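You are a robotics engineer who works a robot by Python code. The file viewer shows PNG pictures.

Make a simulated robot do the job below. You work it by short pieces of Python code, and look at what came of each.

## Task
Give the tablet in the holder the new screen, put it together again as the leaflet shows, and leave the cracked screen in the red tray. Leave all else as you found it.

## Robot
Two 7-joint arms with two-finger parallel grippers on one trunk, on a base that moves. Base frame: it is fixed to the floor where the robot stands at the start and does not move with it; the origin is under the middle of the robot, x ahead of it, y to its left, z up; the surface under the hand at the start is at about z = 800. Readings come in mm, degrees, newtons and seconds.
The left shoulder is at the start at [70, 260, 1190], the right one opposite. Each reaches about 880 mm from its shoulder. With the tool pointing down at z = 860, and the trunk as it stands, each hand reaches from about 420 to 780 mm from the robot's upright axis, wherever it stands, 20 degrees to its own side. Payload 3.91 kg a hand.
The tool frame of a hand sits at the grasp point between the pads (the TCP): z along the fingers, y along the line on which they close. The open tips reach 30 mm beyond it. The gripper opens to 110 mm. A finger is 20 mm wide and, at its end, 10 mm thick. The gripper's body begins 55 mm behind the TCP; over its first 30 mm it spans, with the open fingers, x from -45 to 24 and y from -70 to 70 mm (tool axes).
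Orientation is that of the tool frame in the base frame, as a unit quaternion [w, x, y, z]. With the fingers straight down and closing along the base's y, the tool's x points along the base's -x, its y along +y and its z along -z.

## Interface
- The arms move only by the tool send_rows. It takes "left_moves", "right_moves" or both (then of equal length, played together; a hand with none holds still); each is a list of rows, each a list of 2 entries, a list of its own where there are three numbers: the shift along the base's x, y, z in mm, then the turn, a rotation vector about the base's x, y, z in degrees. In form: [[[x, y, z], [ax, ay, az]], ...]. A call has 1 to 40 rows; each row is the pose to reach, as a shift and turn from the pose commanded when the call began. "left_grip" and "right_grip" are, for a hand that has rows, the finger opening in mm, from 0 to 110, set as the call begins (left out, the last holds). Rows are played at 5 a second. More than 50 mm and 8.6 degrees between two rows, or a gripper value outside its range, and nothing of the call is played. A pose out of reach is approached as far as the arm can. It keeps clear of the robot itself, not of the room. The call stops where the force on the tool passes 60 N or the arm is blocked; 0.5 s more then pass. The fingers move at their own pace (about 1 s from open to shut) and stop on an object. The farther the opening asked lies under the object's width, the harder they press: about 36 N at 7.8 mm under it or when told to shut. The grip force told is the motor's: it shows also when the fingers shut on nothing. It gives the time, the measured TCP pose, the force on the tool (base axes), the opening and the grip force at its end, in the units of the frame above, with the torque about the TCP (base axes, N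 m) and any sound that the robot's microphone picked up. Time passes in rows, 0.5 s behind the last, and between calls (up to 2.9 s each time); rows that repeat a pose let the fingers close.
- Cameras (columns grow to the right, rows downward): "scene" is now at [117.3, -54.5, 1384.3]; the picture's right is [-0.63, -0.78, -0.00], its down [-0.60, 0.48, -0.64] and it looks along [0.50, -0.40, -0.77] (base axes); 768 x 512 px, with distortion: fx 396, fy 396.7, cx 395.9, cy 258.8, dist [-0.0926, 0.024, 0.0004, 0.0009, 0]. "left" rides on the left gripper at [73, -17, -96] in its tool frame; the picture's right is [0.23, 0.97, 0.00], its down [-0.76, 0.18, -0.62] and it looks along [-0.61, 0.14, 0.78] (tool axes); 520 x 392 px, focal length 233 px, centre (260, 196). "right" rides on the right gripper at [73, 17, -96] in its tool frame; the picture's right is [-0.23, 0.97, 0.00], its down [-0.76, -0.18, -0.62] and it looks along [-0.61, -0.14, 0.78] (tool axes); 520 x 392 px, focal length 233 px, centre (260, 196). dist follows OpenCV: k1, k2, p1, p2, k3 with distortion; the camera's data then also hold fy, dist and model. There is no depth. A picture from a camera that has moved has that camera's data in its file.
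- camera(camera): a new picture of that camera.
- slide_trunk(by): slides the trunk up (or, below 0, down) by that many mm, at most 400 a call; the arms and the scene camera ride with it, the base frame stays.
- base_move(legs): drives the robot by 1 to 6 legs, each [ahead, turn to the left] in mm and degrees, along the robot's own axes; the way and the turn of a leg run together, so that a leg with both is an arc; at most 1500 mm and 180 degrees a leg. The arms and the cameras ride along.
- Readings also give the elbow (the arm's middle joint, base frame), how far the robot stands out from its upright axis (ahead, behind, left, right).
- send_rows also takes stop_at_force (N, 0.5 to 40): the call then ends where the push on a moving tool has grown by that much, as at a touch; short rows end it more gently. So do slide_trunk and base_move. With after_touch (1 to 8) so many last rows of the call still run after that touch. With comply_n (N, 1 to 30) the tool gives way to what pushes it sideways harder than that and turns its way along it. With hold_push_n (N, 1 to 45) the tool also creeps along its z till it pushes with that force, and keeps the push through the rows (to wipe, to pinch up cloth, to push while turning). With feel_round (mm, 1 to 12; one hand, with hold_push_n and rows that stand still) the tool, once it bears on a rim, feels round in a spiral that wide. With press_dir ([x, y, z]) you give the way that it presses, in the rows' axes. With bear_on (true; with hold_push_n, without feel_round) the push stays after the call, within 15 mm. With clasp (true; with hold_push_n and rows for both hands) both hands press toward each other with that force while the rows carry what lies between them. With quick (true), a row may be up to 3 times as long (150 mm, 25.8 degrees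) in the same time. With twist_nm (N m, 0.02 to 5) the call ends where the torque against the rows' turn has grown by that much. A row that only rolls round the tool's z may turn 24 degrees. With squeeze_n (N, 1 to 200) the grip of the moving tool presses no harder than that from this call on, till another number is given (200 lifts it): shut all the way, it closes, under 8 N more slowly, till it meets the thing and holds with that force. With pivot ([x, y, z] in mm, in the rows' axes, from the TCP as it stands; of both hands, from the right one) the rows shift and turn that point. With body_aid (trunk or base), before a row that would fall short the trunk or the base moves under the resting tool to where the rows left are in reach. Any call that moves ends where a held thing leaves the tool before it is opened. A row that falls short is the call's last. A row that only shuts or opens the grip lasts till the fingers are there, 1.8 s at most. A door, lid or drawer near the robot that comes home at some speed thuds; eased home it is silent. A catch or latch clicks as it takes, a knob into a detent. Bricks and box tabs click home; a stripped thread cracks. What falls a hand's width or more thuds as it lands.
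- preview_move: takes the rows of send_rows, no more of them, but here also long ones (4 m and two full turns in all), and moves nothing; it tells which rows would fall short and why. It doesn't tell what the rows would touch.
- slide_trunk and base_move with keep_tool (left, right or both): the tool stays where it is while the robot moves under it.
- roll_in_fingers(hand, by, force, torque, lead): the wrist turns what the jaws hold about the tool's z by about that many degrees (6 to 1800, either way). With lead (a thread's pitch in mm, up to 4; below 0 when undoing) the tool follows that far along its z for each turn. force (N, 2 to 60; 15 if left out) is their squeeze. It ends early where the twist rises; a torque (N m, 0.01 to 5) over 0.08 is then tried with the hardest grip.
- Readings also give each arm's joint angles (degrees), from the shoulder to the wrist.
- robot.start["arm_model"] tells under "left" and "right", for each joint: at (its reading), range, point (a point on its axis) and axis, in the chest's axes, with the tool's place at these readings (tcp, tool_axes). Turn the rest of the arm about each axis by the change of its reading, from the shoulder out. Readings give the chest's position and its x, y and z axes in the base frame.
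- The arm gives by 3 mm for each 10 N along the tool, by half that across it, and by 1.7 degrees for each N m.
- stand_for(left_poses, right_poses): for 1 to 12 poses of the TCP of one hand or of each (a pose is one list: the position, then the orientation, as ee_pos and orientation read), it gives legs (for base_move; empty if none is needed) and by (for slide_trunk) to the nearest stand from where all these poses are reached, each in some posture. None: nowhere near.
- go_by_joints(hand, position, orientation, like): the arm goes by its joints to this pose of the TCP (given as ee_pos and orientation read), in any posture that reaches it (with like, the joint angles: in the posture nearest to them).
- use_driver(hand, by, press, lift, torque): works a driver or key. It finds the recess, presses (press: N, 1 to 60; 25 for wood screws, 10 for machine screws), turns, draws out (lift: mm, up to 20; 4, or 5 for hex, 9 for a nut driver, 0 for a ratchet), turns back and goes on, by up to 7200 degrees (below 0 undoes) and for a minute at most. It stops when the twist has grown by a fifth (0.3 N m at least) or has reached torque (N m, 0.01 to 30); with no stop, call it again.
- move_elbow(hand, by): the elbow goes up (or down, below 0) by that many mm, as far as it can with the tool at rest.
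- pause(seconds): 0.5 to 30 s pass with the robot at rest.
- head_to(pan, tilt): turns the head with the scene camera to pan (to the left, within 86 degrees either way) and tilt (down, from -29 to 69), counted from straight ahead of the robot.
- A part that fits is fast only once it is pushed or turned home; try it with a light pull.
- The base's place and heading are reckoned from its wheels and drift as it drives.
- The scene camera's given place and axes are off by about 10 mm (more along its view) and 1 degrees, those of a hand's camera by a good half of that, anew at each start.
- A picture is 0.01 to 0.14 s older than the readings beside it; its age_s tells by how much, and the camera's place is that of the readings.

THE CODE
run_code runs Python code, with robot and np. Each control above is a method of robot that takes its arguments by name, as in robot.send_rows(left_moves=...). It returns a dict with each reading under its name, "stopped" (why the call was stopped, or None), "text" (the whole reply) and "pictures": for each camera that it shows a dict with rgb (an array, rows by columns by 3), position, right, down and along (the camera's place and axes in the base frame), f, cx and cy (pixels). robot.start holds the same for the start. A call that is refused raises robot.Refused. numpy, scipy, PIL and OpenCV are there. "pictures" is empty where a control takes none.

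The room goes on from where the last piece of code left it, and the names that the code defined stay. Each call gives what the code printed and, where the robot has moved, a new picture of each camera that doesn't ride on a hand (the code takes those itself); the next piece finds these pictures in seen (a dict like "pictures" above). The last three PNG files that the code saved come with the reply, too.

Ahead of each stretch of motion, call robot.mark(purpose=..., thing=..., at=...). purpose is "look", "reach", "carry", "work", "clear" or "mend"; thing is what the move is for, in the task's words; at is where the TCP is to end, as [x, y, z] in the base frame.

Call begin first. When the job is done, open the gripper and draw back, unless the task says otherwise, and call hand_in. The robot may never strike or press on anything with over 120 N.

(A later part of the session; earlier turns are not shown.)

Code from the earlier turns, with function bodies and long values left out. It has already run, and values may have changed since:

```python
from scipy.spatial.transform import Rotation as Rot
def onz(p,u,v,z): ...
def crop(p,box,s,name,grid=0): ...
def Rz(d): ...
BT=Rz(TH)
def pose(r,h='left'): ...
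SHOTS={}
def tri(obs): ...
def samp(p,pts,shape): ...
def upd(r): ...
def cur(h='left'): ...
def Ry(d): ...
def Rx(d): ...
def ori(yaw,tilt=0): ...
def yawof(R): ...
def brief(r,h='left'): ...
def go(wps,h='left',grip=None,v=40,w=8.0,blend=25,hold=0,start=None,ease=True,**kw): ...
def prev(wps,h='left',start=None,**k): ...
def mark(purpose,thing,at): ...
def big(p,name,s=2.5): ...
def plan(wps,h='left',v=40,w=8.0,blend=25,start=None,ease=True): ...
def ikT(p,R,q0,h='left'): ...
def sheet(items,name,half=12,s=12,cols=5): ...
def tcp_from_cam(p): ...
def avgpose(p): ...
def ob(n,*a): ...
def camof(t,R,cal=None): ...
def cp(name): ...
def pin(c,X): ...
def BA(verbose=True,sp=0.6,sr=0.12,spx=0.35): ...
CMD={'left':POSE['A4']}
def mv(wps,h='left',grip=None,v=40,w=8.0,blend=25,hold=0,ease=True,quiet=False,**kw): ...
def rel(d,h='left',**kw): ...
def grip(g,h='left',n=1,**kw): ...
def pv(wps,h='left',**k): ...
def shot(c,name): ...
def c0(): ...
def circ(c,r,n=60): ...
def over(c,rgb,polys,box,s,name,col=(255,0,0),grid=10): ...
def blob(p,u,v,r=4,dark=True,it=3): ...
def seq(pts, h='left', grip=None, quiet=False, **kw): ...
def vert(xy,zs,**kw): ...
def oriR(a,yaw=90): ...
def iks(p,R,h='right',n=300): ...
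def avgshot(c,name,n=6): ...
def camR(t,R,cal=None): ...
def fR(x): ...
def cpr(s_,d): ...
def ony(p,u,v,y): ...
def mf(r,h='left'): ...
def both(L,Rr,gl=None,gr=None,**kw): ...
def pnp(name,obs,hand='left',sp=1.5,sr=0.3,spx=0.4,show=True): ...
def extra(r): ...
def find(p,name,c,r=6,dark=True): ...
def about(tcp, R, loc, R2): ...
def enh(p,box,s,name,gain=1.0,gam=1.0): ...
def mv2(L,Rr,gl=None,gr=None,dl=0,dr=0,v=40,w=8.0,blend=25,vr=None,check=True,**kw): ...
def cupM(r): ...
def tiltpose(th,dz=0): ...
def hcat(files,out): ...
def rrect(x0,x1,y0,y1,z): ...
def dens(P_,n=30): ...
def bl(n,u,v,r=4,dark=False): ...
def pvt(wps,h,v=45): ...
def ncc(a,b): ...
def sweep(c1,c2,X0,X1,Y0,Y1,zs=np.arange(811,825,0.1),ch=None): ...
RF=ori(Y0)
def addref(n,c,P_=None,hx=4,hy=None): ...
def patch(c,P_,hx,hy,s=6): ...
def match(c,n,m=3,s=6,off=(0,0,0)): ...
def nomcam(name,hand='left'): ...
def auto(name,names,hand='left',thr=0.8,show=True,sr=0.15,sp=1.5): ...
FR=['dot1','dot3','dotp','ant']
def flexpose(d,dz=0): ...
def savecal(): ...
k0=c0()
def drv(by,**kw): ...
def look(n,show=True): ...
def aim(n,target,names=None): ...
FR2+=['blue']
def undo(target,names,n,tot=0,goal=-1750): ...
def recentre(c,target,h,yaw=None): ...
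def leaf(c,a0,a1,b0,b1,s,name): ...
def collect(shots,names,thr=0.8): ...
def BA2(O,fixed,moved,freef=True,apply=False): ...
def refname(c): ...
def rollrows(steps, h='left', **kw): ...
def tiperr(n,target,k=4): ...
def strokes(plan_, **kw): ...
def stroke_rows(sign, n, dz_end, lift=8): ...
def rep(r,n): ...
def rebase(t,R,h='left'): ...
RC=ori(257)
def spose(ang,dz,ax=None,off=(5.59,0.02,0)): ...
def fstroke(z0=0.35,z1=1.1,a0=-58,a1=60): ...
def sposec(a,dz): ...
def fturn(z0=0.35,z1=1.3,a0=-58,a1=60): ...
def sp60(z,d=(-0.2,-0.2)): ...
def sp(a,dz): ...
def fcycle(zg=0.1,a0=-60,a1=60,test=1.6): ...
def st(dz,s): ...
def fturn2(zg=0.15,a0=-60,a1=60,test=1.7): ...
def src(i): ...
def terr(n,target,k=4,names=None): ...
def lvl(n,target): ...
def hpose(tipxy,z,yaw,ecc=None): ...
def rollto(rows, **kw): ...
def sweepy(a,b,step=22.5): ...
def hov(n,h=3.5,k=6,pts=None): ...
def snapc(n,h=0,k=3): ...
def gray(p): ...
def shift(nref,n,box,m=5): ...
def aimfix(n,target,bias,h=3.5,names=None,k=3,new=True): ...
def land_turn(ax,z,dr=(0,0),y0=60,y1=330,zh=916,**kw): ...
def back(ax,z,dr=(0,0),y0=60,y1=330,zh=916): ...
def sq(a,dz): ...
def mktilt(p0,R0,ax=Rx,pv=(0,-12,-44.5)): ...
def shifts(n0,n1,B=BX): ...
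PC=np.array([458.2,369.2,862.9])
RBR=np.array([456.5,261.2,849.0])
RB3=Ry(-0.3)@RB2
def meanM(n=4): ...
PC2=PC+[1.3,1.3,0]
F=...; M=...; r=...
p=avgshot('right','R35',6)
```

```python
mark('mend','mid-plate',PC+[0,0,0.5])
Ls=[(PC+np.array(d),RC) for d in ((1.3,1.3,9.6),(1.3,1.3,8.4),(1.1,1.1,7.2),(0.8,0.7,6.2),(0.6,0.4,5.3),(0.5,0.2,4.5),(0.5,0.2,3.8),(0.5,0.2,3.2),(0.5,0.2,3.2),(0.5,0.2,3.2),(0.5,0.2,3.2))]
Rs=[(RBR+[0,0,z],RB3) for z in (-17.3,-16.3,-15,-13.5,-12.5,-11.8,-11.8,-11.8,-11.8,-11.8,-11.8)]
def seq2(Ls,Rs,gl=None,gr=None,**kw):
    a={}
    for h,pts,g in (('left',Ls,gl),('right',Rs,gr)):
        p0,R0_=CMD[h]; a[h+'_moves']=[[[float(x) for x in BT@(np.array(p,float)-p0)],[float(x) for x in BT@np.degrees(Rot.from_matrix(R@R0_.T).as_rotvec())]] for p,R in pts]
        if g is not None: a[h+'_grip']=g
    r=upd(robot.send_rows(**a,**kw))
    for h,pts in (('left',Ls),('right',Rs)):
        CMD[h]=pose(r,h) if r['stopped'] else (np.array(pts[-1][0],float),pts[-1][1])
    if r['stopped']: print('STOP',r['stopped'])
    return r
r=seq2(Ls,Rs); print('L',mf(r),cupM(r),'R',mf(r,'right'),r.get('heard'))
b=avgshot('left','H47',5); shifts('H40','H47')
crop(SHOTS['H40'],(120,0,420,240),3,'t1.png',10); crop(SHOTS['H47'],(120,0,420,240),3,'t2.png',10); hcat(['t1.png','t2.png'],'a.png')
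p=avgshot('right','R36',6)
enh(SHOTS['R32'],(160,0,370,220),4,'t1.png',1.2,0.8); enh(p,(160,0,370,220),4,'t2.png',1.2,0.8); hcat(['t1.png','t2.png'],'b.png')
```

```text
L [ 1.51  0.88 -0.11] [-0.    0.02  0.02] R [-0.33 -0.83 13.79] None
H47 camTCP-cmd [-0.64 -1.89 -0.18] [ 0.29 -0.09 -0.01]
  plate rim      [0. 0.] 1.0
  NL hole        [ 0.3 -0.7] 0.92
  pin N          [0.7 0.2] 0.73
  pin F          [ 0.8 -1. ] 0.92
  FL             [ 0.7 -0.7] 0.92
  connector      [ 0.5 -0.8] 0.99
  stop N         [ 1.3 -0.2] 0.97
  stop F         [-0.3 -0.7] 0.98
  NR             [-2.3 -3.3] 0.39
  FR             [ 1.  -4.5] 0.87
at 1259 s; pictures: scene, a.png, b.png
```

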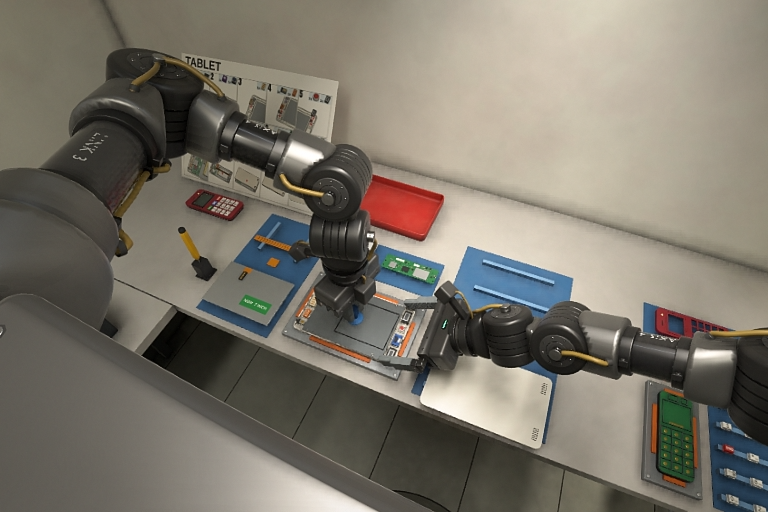

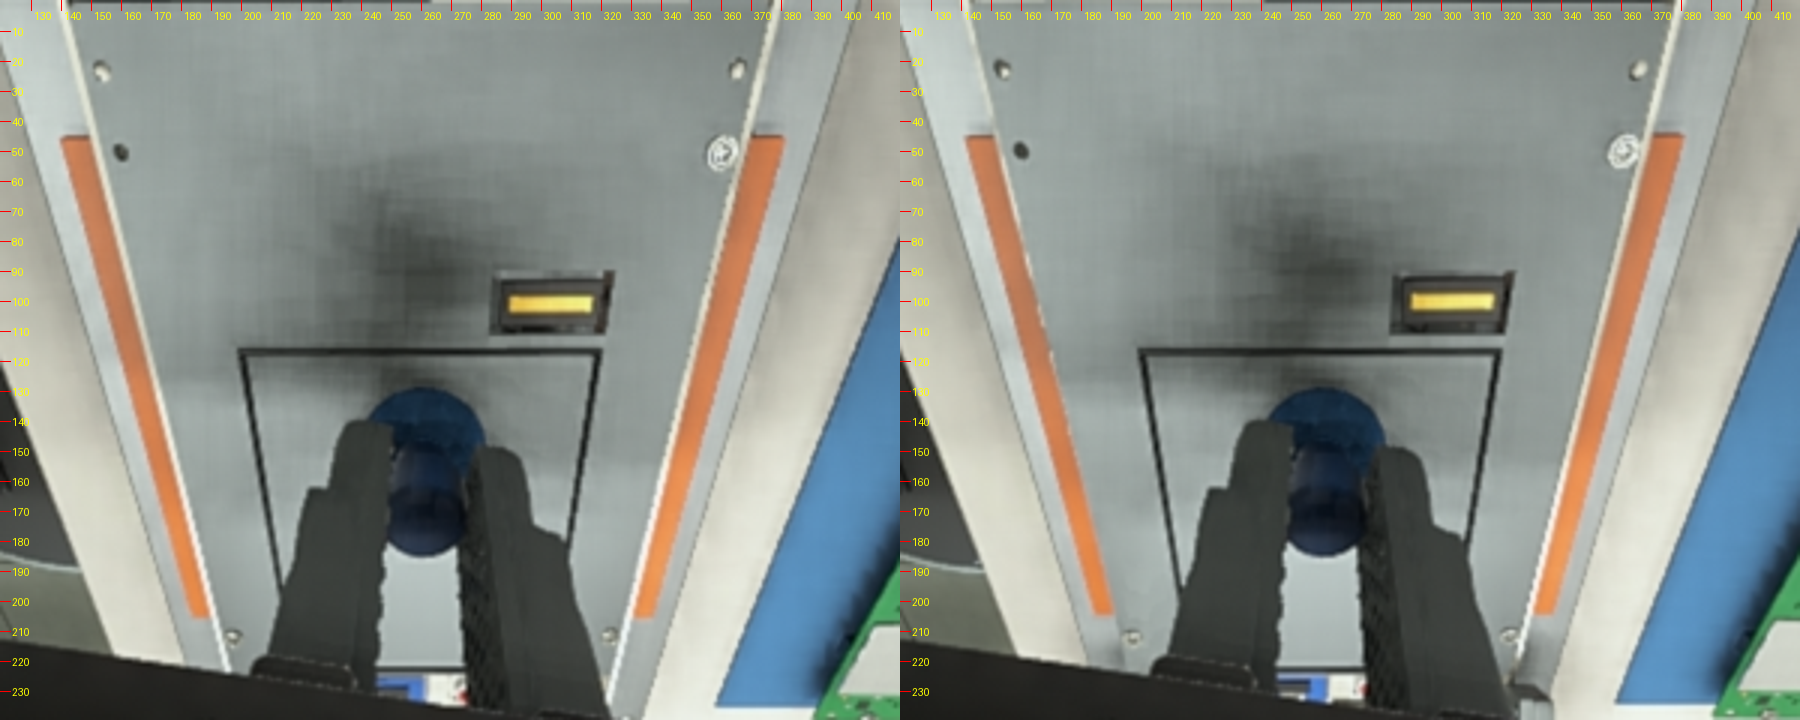

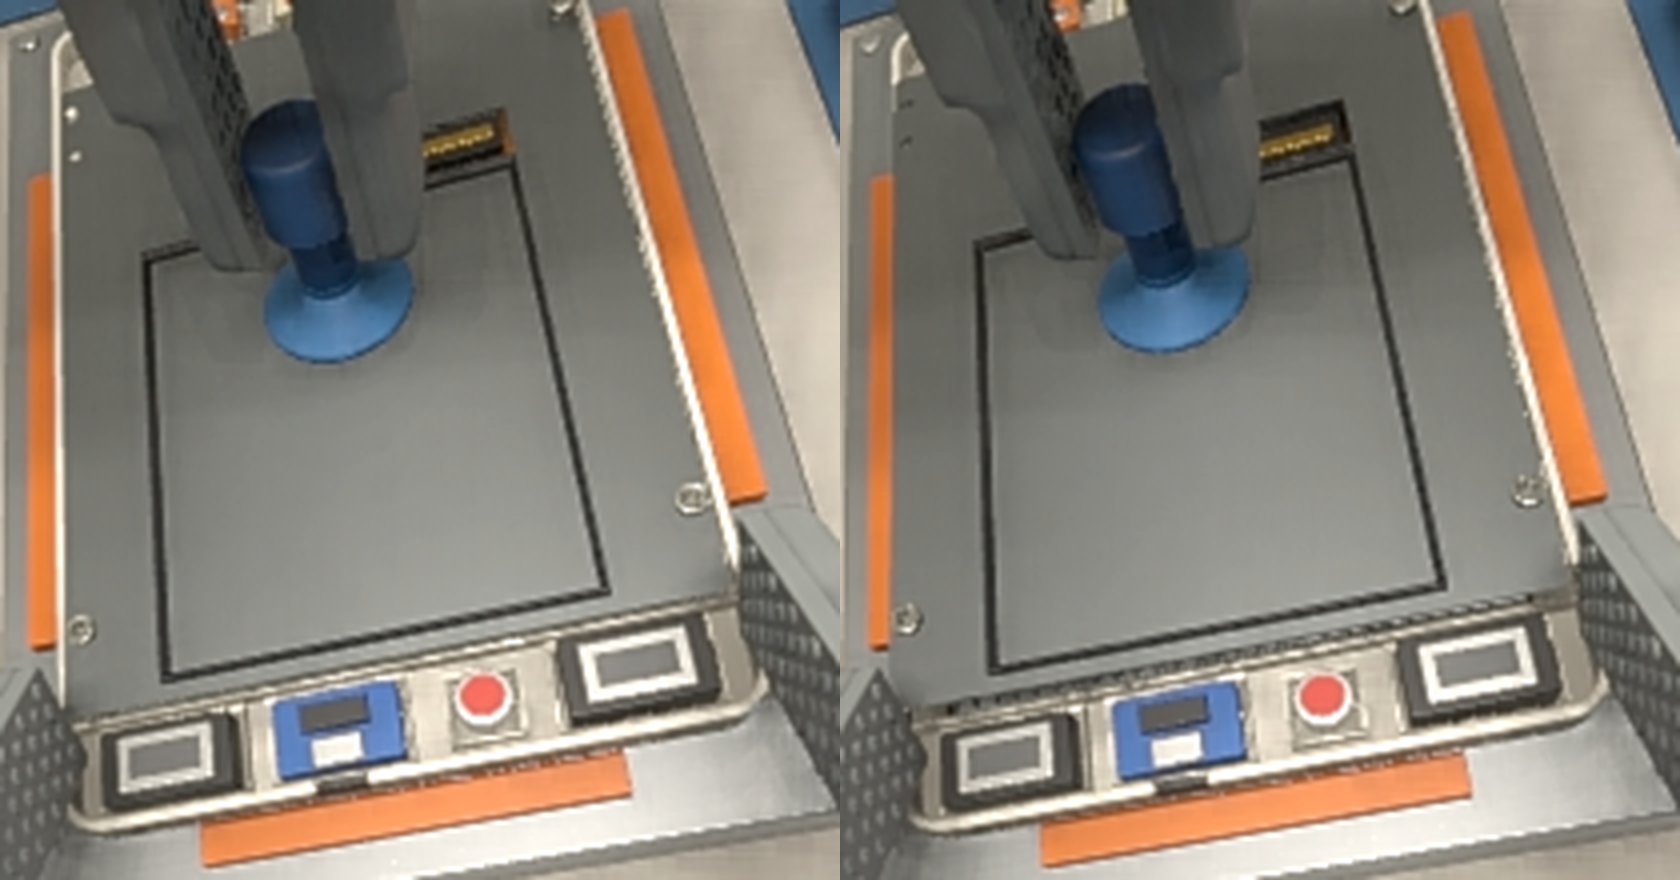

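```python
RN=FR2+['oFR','oNR','hNR','hFL','oNL','oFL','hNL']
cA=auto('R32',RN,'right',thr=0.6,sp=2.5,sr=0.5); cB=auto('R36',RN,'right',thr=0.6,sp=2.5,sr=0.5)
RBX={'rimNR':(196,163,210,175),'rimFR':(303,141,317,153),'rimNL':(191,59,205,71),'rimFL':(281,36,294,48),'spN':(186,181,220,201),'spF':(302,156,338,178)}
def plate_delta(n0,n1,c0_,c1_,z0,z1):
    for nm,box in RBX.items():
        s_,v=shift(n0,n1,box,m=7); u=np.array([(box[0]+box[2])/2,(box[1]+box[3])/2]); za,zb=(z0,z1) if nm.startswith('rim') else (818,818)
        a=onz(c0_,*u,za); b=onz(c0_,*(u+s_),zb); print('  ',nm,np.round(s_,1),round(v,2),np.round(a[:2],1),np.round((b-a)[:2],2))
for dz in (2.0,2.6): print(dz); plate_delta('R32','R36',cA,cB,818.3,818.3+dz)
for nm,box in (('blue',(244,224,264,231)),('red',(266,225,275,235)),('conn',(293,95,320,108))): print(nm,shift('H39','H47',box,m=6))
```

```text
R32 true-cmd [-1.95 -1.09 -0.49 -0.07  0.01  0.27] res px {'oNL': [-0.0, 0.0]}
R36 true-cmd [0. 0. 0. 0. 0. 0.] res px {}
2.0
   rimNR [-3.2 -2. ] 0.98 [418.4 287.9] [-1.32  0.91]
   rimFR [-0.8 -1.3] 0.97 [490.4 287.8] [-0.55  0.  ]
   rimNL [-2. -3.] 0.96 [419.4 378.3] [-0.69  1.2 ]
   rimFL [-0.2 -1.8] 0.77 [490.8 376.7] [-0.06 -0.56]
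   spN [0. 0.] 1.0 [417.3 272.3] [0. 0.]
   spF [0.  0.2] 0.99 [493.8 273.3] [-0.02 -0.11]
2.6
   rimNR [-3.2 -2. ] 0.98 [418.4 287.9] [-1.06  0.6 ]
   rimFR [-0.8 -1.3] 0.97 [490.4 287.8] [-0.61 -0.31]
   rimNL [-2. -3.] 0.96 [419.4 378.3] [-0.43  0.48]
   rimFL [-0.2 -1.8] 0.77 [490.8 376.7] [-0.13 -1.27]
   spN [0. 0.] 1.0 [417.3 272.3] [0. 0.]
   spF [0.  0.2] 0.99 [493.8 273.3] [-0.02 -0.11]
blue (array([1.17, 0.17]), 0.7907557487487793)
red (array([ 3.67, -1.  ]), 0.7166397571563721)
conn (array([-0.33, -2.  ]), 0.996936559677124)
at 1259 s; pictures: none, as the robot has not moved
```

```python
RC2=Rz(0.4)@RC
r=seq([(PC+np.array(d),RC2) for d in ((1.1,0.4,3.2),(1.1,0.4,2.6),(1.1,0.4,1.9),(1.1,0.4,1.2),(1.1,0.4,0.6),(1.1,0.4,0.6),(1.1,0.4,0.6),(1.1,0.4,0.6))],quiet=True); print('L',mf(r),cupM(r),'R',mf(r,'right'),r.get('heard'))
b=avgshot('left','H48',5); shifts('H39','H48')
crop(SHOTS['H39'],(120,0,420,240),3,'t1.png',10); crop(SHOTS['H48'],(120,0,420,240),3,'t2.png',10); hcat(['t1.png','t2.png'],'a.png')
p=avgshot('right','R37',6)
enh(SHOTS['R32'],(160,0,370,220),4,'t1.png',1.2,0.8); enh(p,(160,0,370,220),4,'t2.png',1.2,0.8); hcat(['t1.png','t2.png'],'b.png')
```

```text
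L [-0.05 -0.53 -0.68] [ 0.03 -0.03 -0.02] R [-0.06 -0.58 13.28] None
H48 camTCP-cmd [ 1.28 -1.18 -0.89] [0.07 0.39 0.06]
  plate rim      [ 0.  -0.2] 0.99
  NL hole        [-0.5 -1.7] 0.72
  pin N          [ 0.  -1.3] 0.83
  pin F          [-0.8  0.2] 0.82
  FL             [-1.   0.3] 0.95
  connector      [-1.  -0.3] 0.98
  stop N         [ 0.2 -0.8] 0.98
  stop F         [-1.3  2.2] 0.96
  NR             [-0.8 -1.8] 0.9
  FR             [-1.2 -0.5] 0.86
at 1261 s; pictures: scene, a.png, b.png
```

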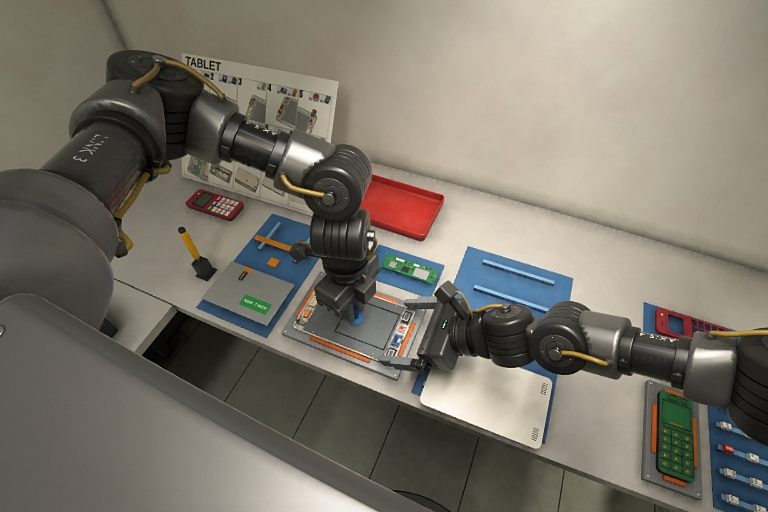

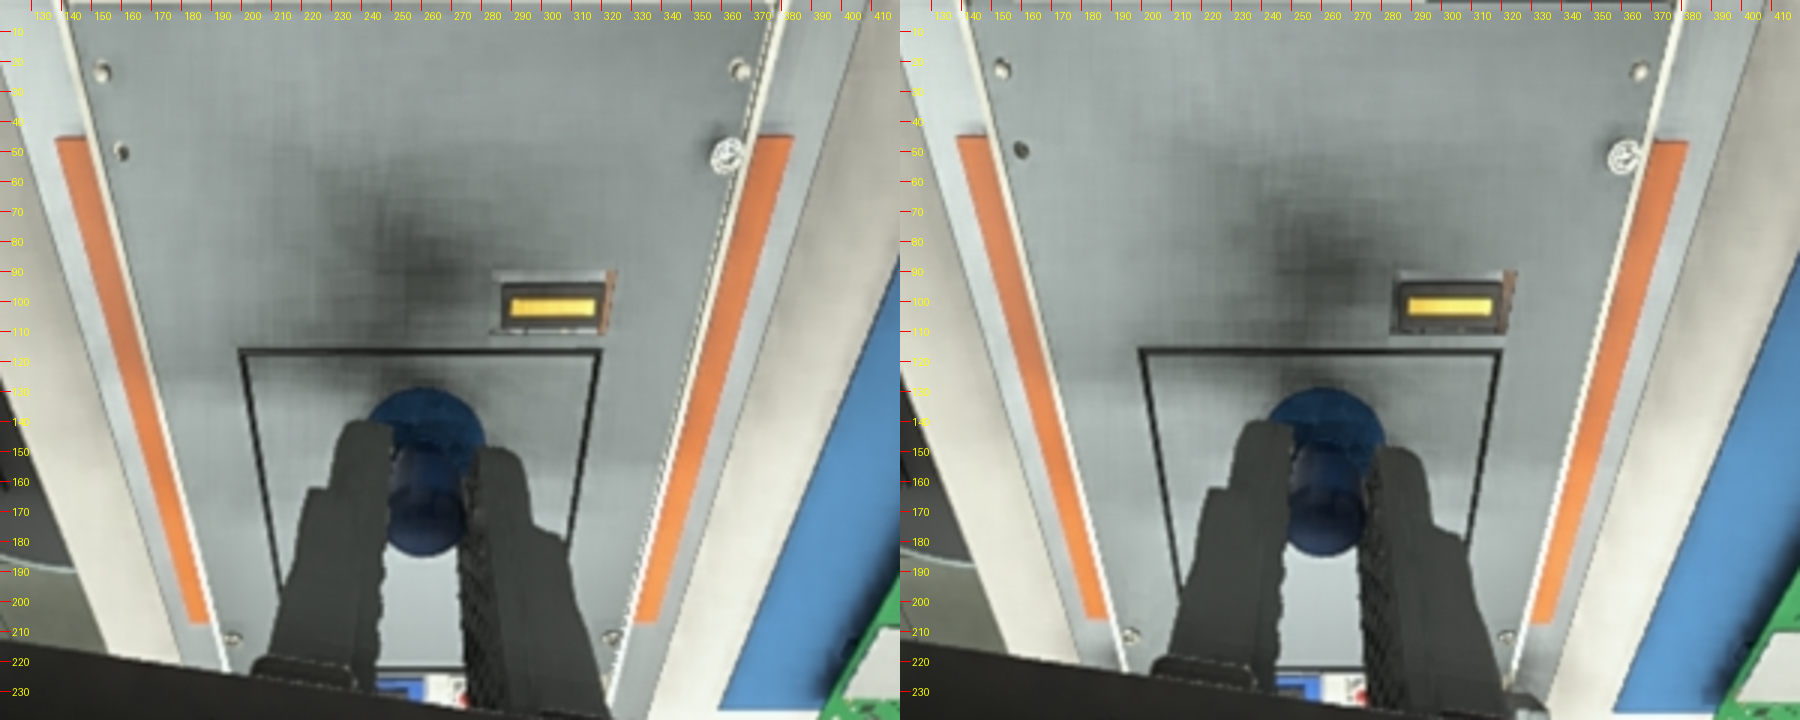

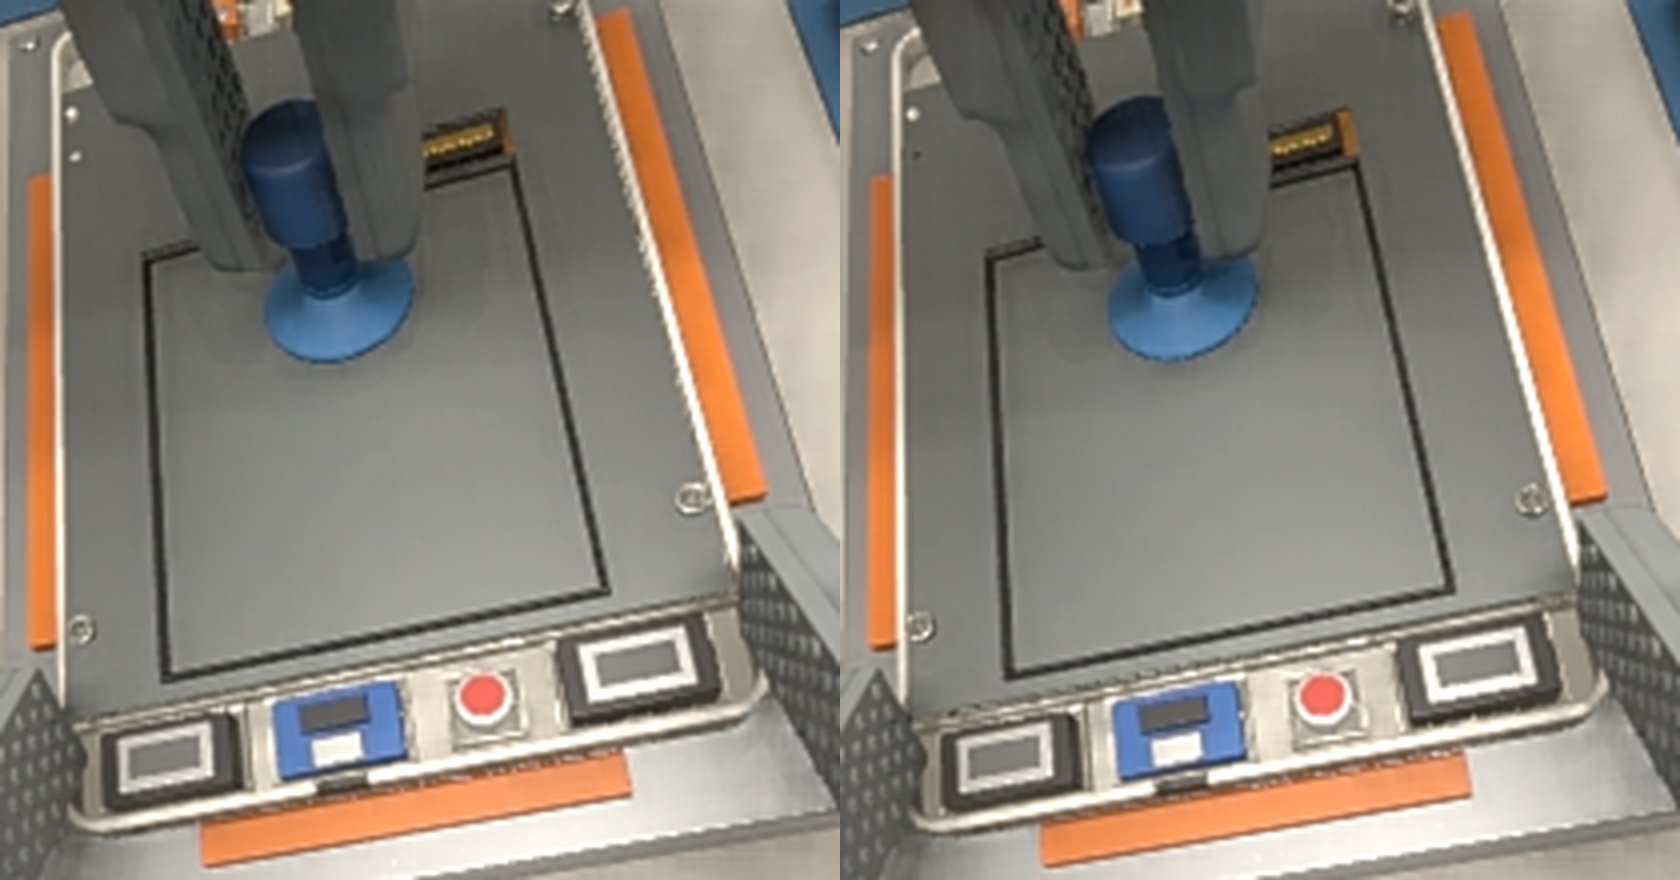

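```python
PCs=PC+[1.1,0.4,-0.2]
r=seq([(PCs,RC2)]*3,quiet=True); print(mf(r))
mark('clear','suction cup',PCs+[0,0,28])
r=seq([(PCs,RC2)]*3,grip=28,quiet=True)
RBM=np.array([456.5,330.0,849.0])
mark('reach','screw',(512.0,420.4,856))
L=[(PCs+[0,0,30],RC2),((490,402,893),ori(266)),((512.0,420.4,876),RF),((512.0,420.4,856),RF)]
Rr=[(RBR+[0,0,2],RB3),(RBR+[0,20,6],RB3),(RBM+[0,-10,5],RB3),(RBM+[0,0,-2],RB3)]
print(pvt(Rr,'right'))
r=mv2(L[:1],Rr[:1],v=22,vr=10,blend=3)
r=mv2(L[1:],Rr[1:],gl=9,v=22,vr=14,blend=6)
r=seq([(RBM+[0,0,z],RB3) for z in (-5,-8,-10.5,-12,-12,-12)],'right',quiet=True); print(mf(r,'right'),BT.T@np.array(r['right_ft_torque']))
b=avgshot('left','H49',6); c=auto('H49',FR); print(c['tcp'])
over(k0,b['rgb'],[circ([5.6,0,35],2.5)],(240,120,290,170),18,'a.png')
```

```text
[-0.83 -1.08  1.14]
every row is in reach
t=1263.9 left T=[459.81 368.95 893.2 ] yaw=257.3 z=[-0.002, 0.0, -1.0] F=[-0.16 -0.27 -0.4 ] M=[-0.01, 0.02, -0.01] w=28.4 gf=0.0 q=[85.3, 38.3, -112.7, 116.5, -68.5, -14.4, 66.1] stop=None
   left joints allow a turn about the tool's z of: [240.0, -100.0]
   right joints allow a turn about the tool's z of: [330.0, -70.0]
t=1263.9 right T=[456.08 260.48 850.2 ] yaw=269.9 z=[0.006, 0.829, -0.56] F=[-0.41 -0.02  0.1 ] M=[0.03, 0.01, 0.01] w=109.6 gf=0.0 q=[62.7, 6.8, -110.1, 84.4, -10.8, -2.0, -118.9] stop=None
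   left joints allow a turn about the tool's z of: [240.0, -100.0]
   right joints allow a turn about the tool's z of: [330.0, -70.0]
t=1265.6 left T=[512.59 420.82 855.2 ] yaw=269.7 z=[-0.002, 0.002, -1.0] F=[0.22 0.06 0.2 ] M=[-0.01, -0.02, 0.03] w=8.5 gf=0.0 q=[81.2, 41.7, -112.1, 100.4, -63.6, -11.3, 59.5] stop=None
   left joints allow a turn about the tool's z of: [240.0, -120.0]
   right joints allow a turn about the tool's z of: [220.0, -80.0]
t=1265.6 right T=[457.68 330.73 846.1 ] yaw=269.8 z=[0.004, 0.83, -0.558] F=[-0.39  0.59  0.1 ] M=[-0.01, 0.0, -0.01] w=109.6 gf=0.1 q=[61.1, -3.5, -109.0, 73.8, -12.2, -1.2, -117.4] stop=None
   left joints allow a turn about the tool's z of: [240.0, -120.0]
   right joints allow a turn about the tool's z of: [220.0, -80.0]
[ 0.17 -0.32 14.23] [ 0.3  -0.14 -0.01]
H49 camTCP-cmd [-0.22 -1.25 -2.42] [0.17 0.01 0.12]
H49 true-cmd [ 0.19 -0.56 -0.74 -0.01 -0.03 -0.05] res px {'dot1': [-0.0, -0.1], 'dot3': [0.3, -0.2], 'dotp': [0.1, -0.3], 'ant': [-0.3, 1.7]}
[512.19 419.84 855.26]
at 1267 s; pictures: scene, a.png
```

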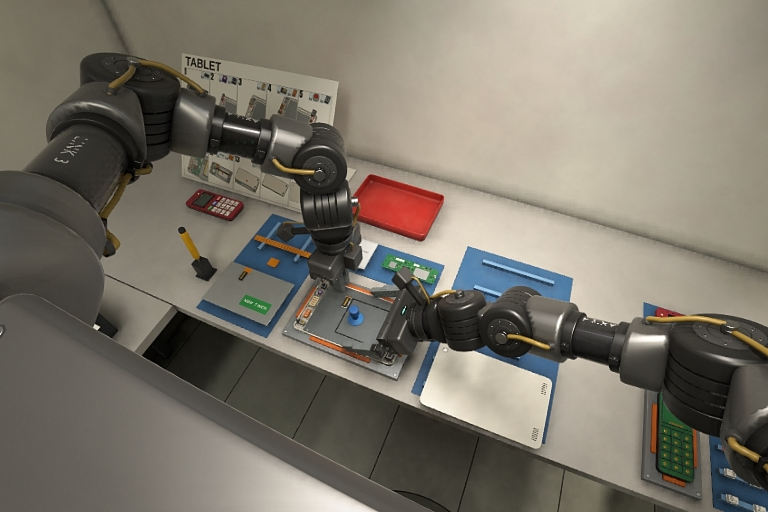

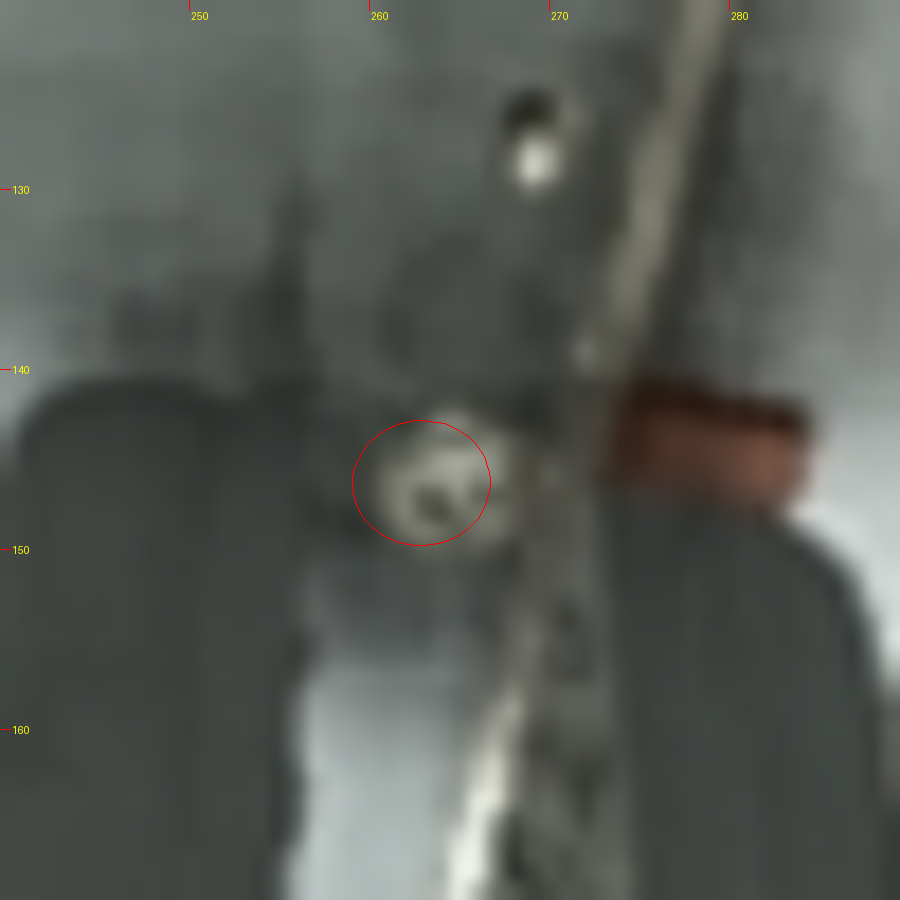

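```python
GS=np.array([512.85,420.4,848.7])
r=seq([(GS+[0,0,z],RF) for z in (5,3,1.5,0.5,0,0,0,0)],'left',quiet=True); print(mf(r))
b=avgshot('left','H50',4); over(k0,b['rgb'],[circ([5.6,0,29],2.5),circ([5.6,0,27],2.5)],(240,125,290,175),16,'t1.png')
r=seq([(GS,RF)]*6,'left',grip=0,squeeze_n=200); print(mf(r))
b=avgshot('left','H51',6); over(k0,b['rgb'],[circ([5.6,0,29],2.5),circ([5.6,0,27],2.5)],(240,125,290,175),16,'t2.png'); hcat(['t1.png','t2.png'],'a.png')
c51=auto('H51',FR); print(c51['tcp'])
```

```text
[ 0.33  0.04 -0.19]
H50 camTCP-cmd [ 0.66 -1.56 -1.7 ] [ 0.17 -0.06 -0.01]
t=1270.3 left T=[512.28 420.27 847.8 ] yaw=269.7 z=[0.0, 0.004, -1.0] F=[-1.04 -1.12  0.2 ] M=[0.0, 0.0, 0.01] w=4.7 gf=36.2 q=[81.4, 41.1, -113.8, 99.5, -61.9, -11.1, 59.1] stop=None
   left joints allow a turn about the tool's z of: [240.0, -120.0]
   meas-cmd [-0.57 -0.13 -0.9 ] [ 0.23 -0.02  0.07]
[-0.82  0.02  0.38]
H51 camTCP-cmd [ 0.78 -1.42 -2.04] [ 0.2  -0.06 -0.01]
H51 true-cmd [ 0.57 -0.12 -0.5  -0.   -0.01  0.05] res px {'dot1': [0.0, -0.0], 'dot3': [0.1, -0.1], 'dotp': [0.2, -0.8], 'ant': [-0.4, 1.9]}
[513.42 420.28 848.2 ]
at 1270 s; pictures: scene, a.png
```

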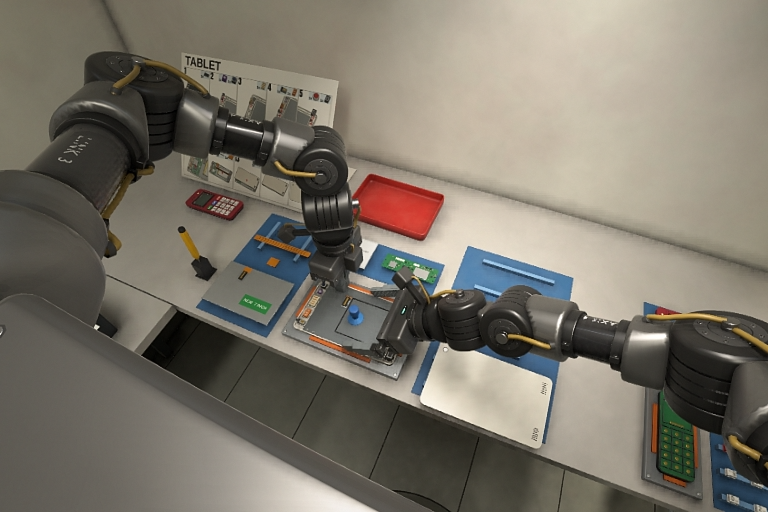

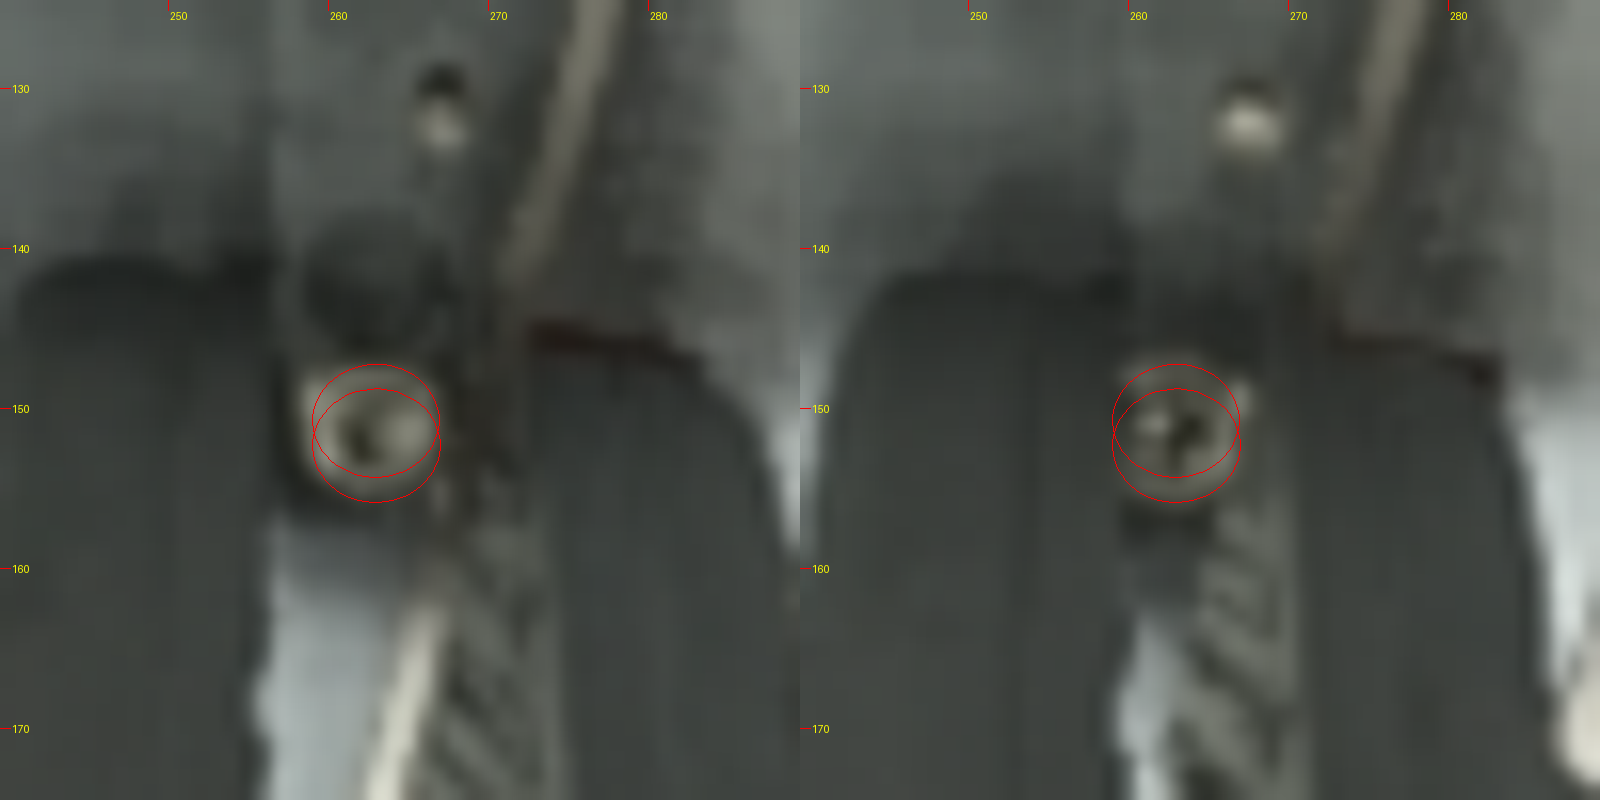

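```python
GS1=GS+[-0.25,0,0]
mark('work','screw',GS1+[0,0,8])
for zz in (1.2,2.0,2.8,3.6):
    r=seq([(GS1+[0,0,zz],RF)]*4,quiet=True); F=mf(r); print(zz,'L',F,'w',r['left_gripper_width'] if 'left_gripper_width' in r else '', 'R',mf(r,'right'),r['stopped'],r.get('heard'))
    if r['stopped'] or F[2]>-0.8: break
brief(r)
b=avgshot('left','H52',6); over(k0,b['rgb'],[circ([5.6,0,29],2.5),circ([5.6,0,27],2.5)],(240,125,290,175),16,'a.png')
c=auto('H52',FR); print(c['tcp'])
```

```text
1.2 L [ 0.97  0.46 -3.85] w  R [-0.58 -1.17 13.9 ] None None
2.0 L [ 1.54  0.59 -6.96] w  R [-0.94 -1.23 14.31] None None
2.8 L [ 1.14  0.19 -6.99] w  R [-0.75 -0.77 14.18] None None
3.6 L [ 0.89  0.2  -9.74] w  R [-1.06 -1.23 14.83] None None
t=1273.9 left T=[512.08 420.31 848.2 ] yaw=269.7 z=[0.002, 0.002, -1.0] F=[  1.18   0.27 -10.  ] M=[-0.04, -0.03, 0.0] w=4.7 gf=36.2 q=[81.4, 41.3, -113.7, 99.8, -62.0, -11.3, 59.3] stop=None
   left joints allow a turn about the tool's z of: [240.0, -120.0]
H52 camTCP-cmd [ 0.83 -1.4  -5.32] [ 0.12 -0.12 -0.03]
H52 true-cmd [ 1.29  0.4  -0.95  0.    0.01  0.08] res px {'dotp': [0.0, -1.6], 'ant': [0.0, 1.2]}
[513.89 420.8  851.35]
at 1274 s; pictures: scene, a.png
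```

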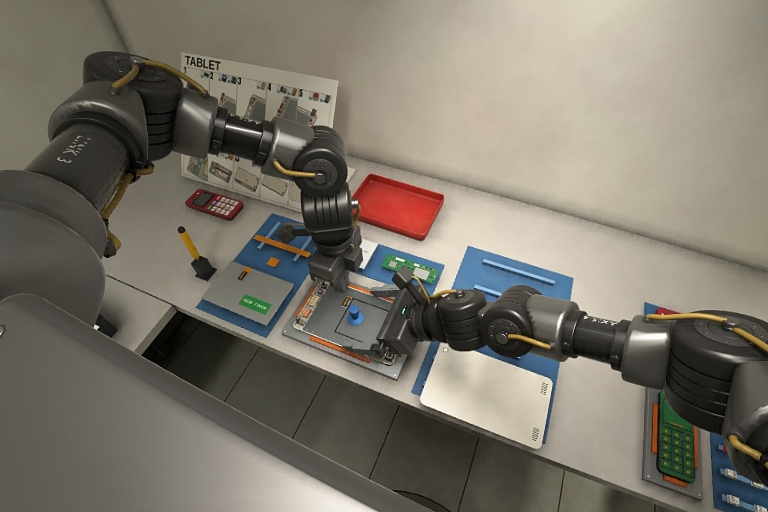

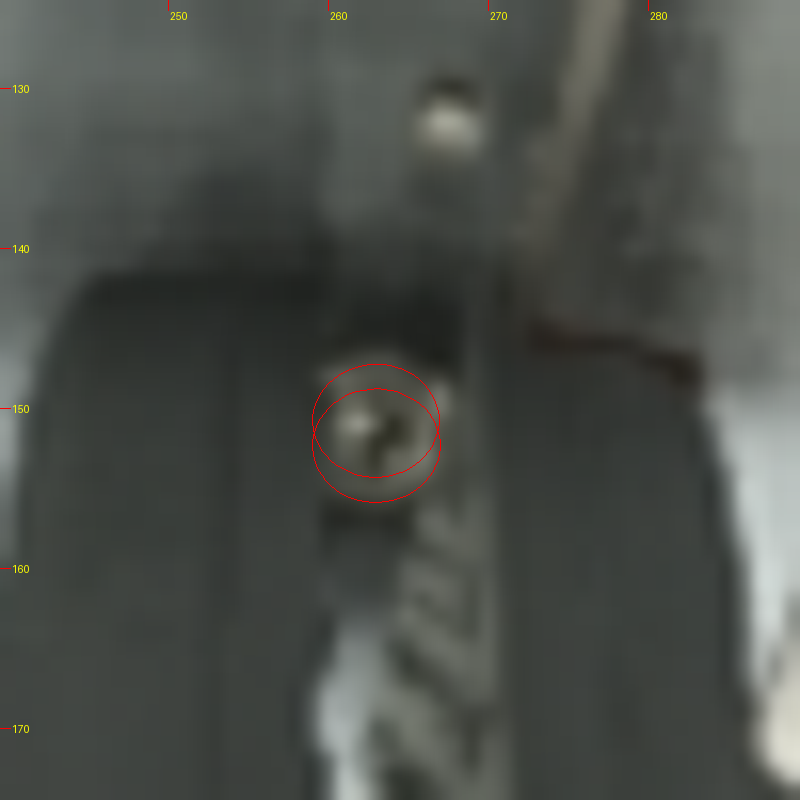

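```python
mark('mend','screw',GS1+[0,0,8])
pts=[(0.15,0),(0.3,0),(0.45,0),(0.6,0),(0.45,0.2),(0.3,0.35),(0.1,0.2),(0,0),(0.1,-0.2),(0.3,-0.35),(0.45,-0.2),(0.3,0),(0.3,0),(0.3,0),(0.3,0)]
r=seq([(GS1+[x,y,3.0],RF) for x,y in pts],quiet=True); print(mf(r),r['stopped'],r.get('heard')); brief(r)
```

```text
[ 0.38 -0.98 -8.81] None None
t=1277.0 left T=[512.59 420.31 848.1 ] yaw=269.6 z=[0.0, 0.0, -1.0] F=[ 0.63  0.08 -9.1 ] M=[-0.06, 0.0, -0.01] w=4.7 gf=36.0 q=[81.4, 41.3, -113.7, 99.7, -62.0, -11.2, 59.2] stop=None
   left joints allow a turn about the tool's z of: [240.0, -120.0]
at 1277 s; pictures: scene
```

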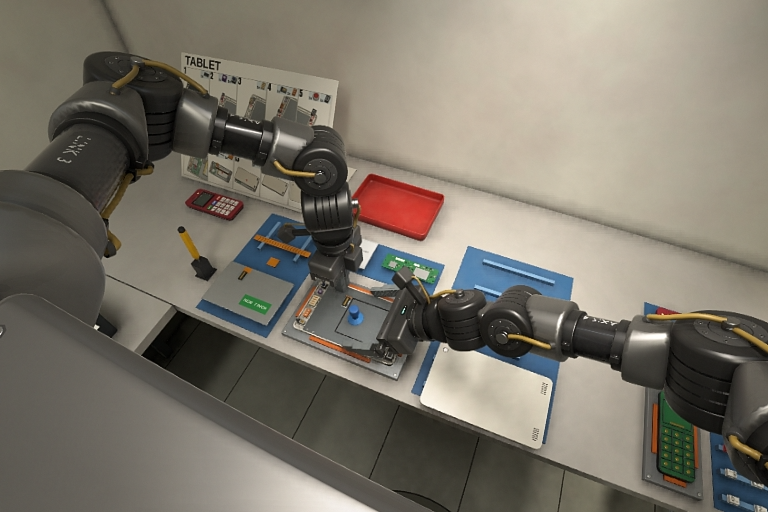

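```python
G2_=GS1+[0.35,-0.1,0]; OFF=(5.45,0,0); SAX=G2_+RF@np.array(OFF)
def sq(a,dz): 
    p,R=spose(a,dz,SAX,OFF); return (p+np.array([0.2,-0.2,0])*a/60,R)
for A in ((0,0,4,8,12,16,20),(25,30,35,40,45,50)):
    r=seq([sq(a,1.9) for a in list(A)+[A[-1]]*3],quiet=True); print(A[-1],mf(r),r['stopped'],r.get('heard')); brief(r)
    if r['stopped']: break
b=avgshot('left','H53',8)
fs=[]
for n in ('H51','H52','H53'): enh(SHOTS[n],(252,140,276,164),24,n+'.png',1.8); fs.append(n+'.png')
hcat(fs,'a.png')
```

```text
20 [ 1.19  0.95 -7.44] None None
t=1279.1 left T=[514.81 420.68 848.5 ] yaw=289.7 z=[0.002, 0.0, -1.0] F=[ 1.24  1.59 -6.8 ] M=[-0.03, -0.06, 0.01] w=4.7 gf=35.7 q=[79.5, 41.8, -110.3, 99.0, -64.0, -11.9, 78.0] stop=None
   left joints allow a turn about the tool's z of: [260.0, -100.0]
50 [ 0.16 -0.1  -0.06] None None
t=1281.0 left T=[516.77 420.8  850.9 ] yaw=319.5 z=[0.003, -0.003, -1.0] F=[ 1.   -0.61  1.  ] M=[-0.02, -0.03, -0.01] w=4.7 gf=35.7 q=[77.3, 42.4, -106.6, 98.1, -66.0, -12.7, 106.3] stop=None
   left joints allow a turn about the tool's z of: [290.0, -70.0]
H53 camTCP-cmd [ 1.54 -0.91 -1.9 ] [-0.22 -0.15 -0.05]
at 1281 s; pictures: scene, a.png
```

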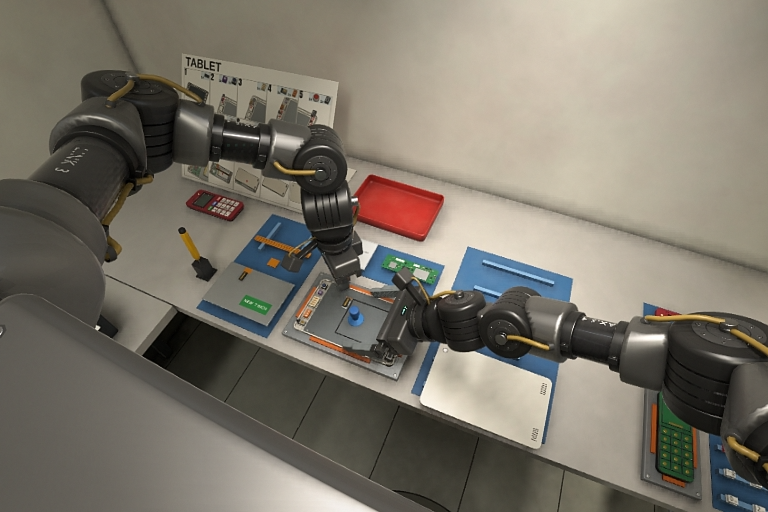

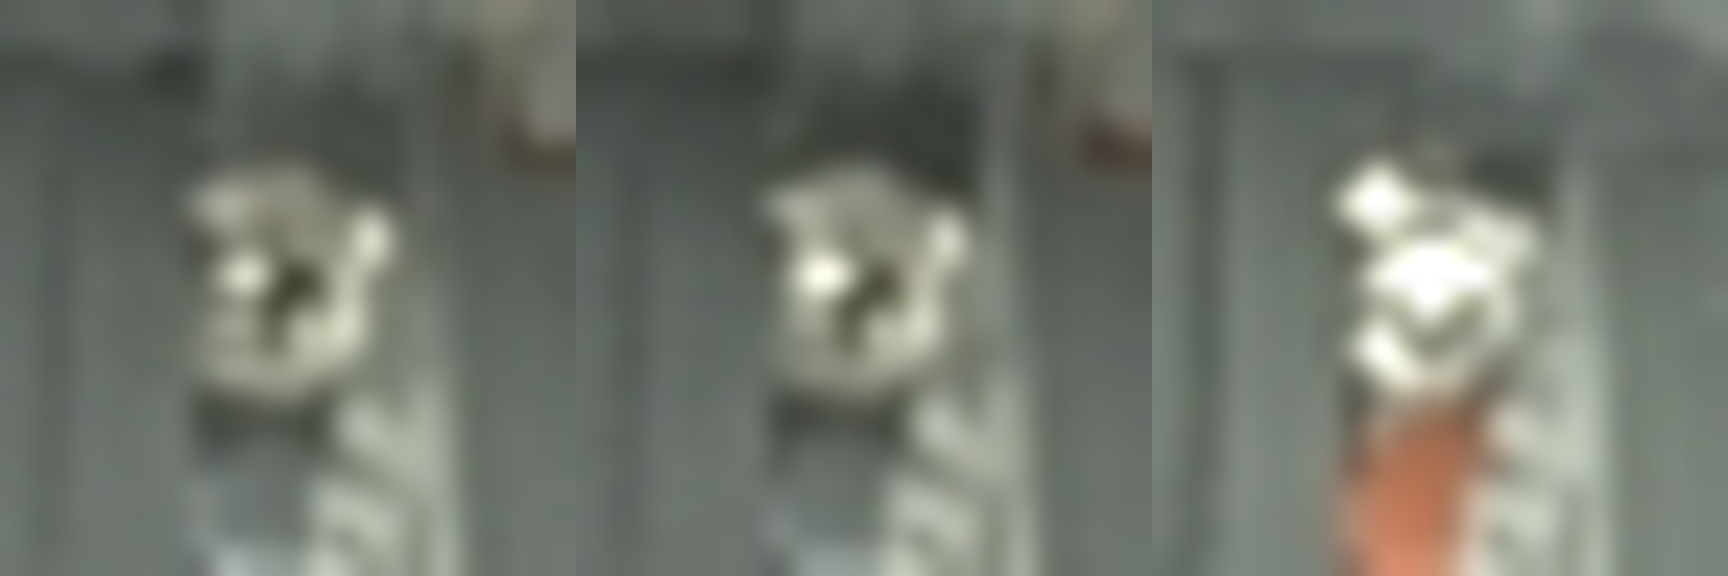

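```python
mark('carry','screw',[610,365,850])
r=seq([sq(50,z) for z in (2.8,3.8,5,6.5,8,8,8)],quiet=True); print(mf(r),r['stopped'],r.get('heard')); brief(r)
b=avgshot('left','H54',8)
fs=[]
for n in ('H53','H54'): enh(SHOTS[n],(245,128,285,168),20,n+'.png',1.5); fs.append(n+'.png')
hcat(fs,'a.png')
p=avgshot('right','R38',10); enh(p,(270,0,340,70),14,'b.png',1.3,0.8)
```

```text
[-0.23  0.18 -0.25] None None
t=1282.5 left T=[516.07 420.84 855.9 ] yaw=319.5 z=[0.003, -0.003, -1.0] F=[-0.49  0.1   0.3 ] M=[-0.04, 0.01, 0.01] w=4.7 gf=36.3 q=[77.9, 42.6, -106.3, 98.8, -66.8, -12.4, 106.8] stop=None
   left joints allow a turn about the tool's z of: [290.0, -70.0]
H54 camTCP-cmd [ 0.4  -0.27 -2.38] [-0.11 -0.22 -0.12]
at 1283 s; pictures: scene, a.png, b.png
```

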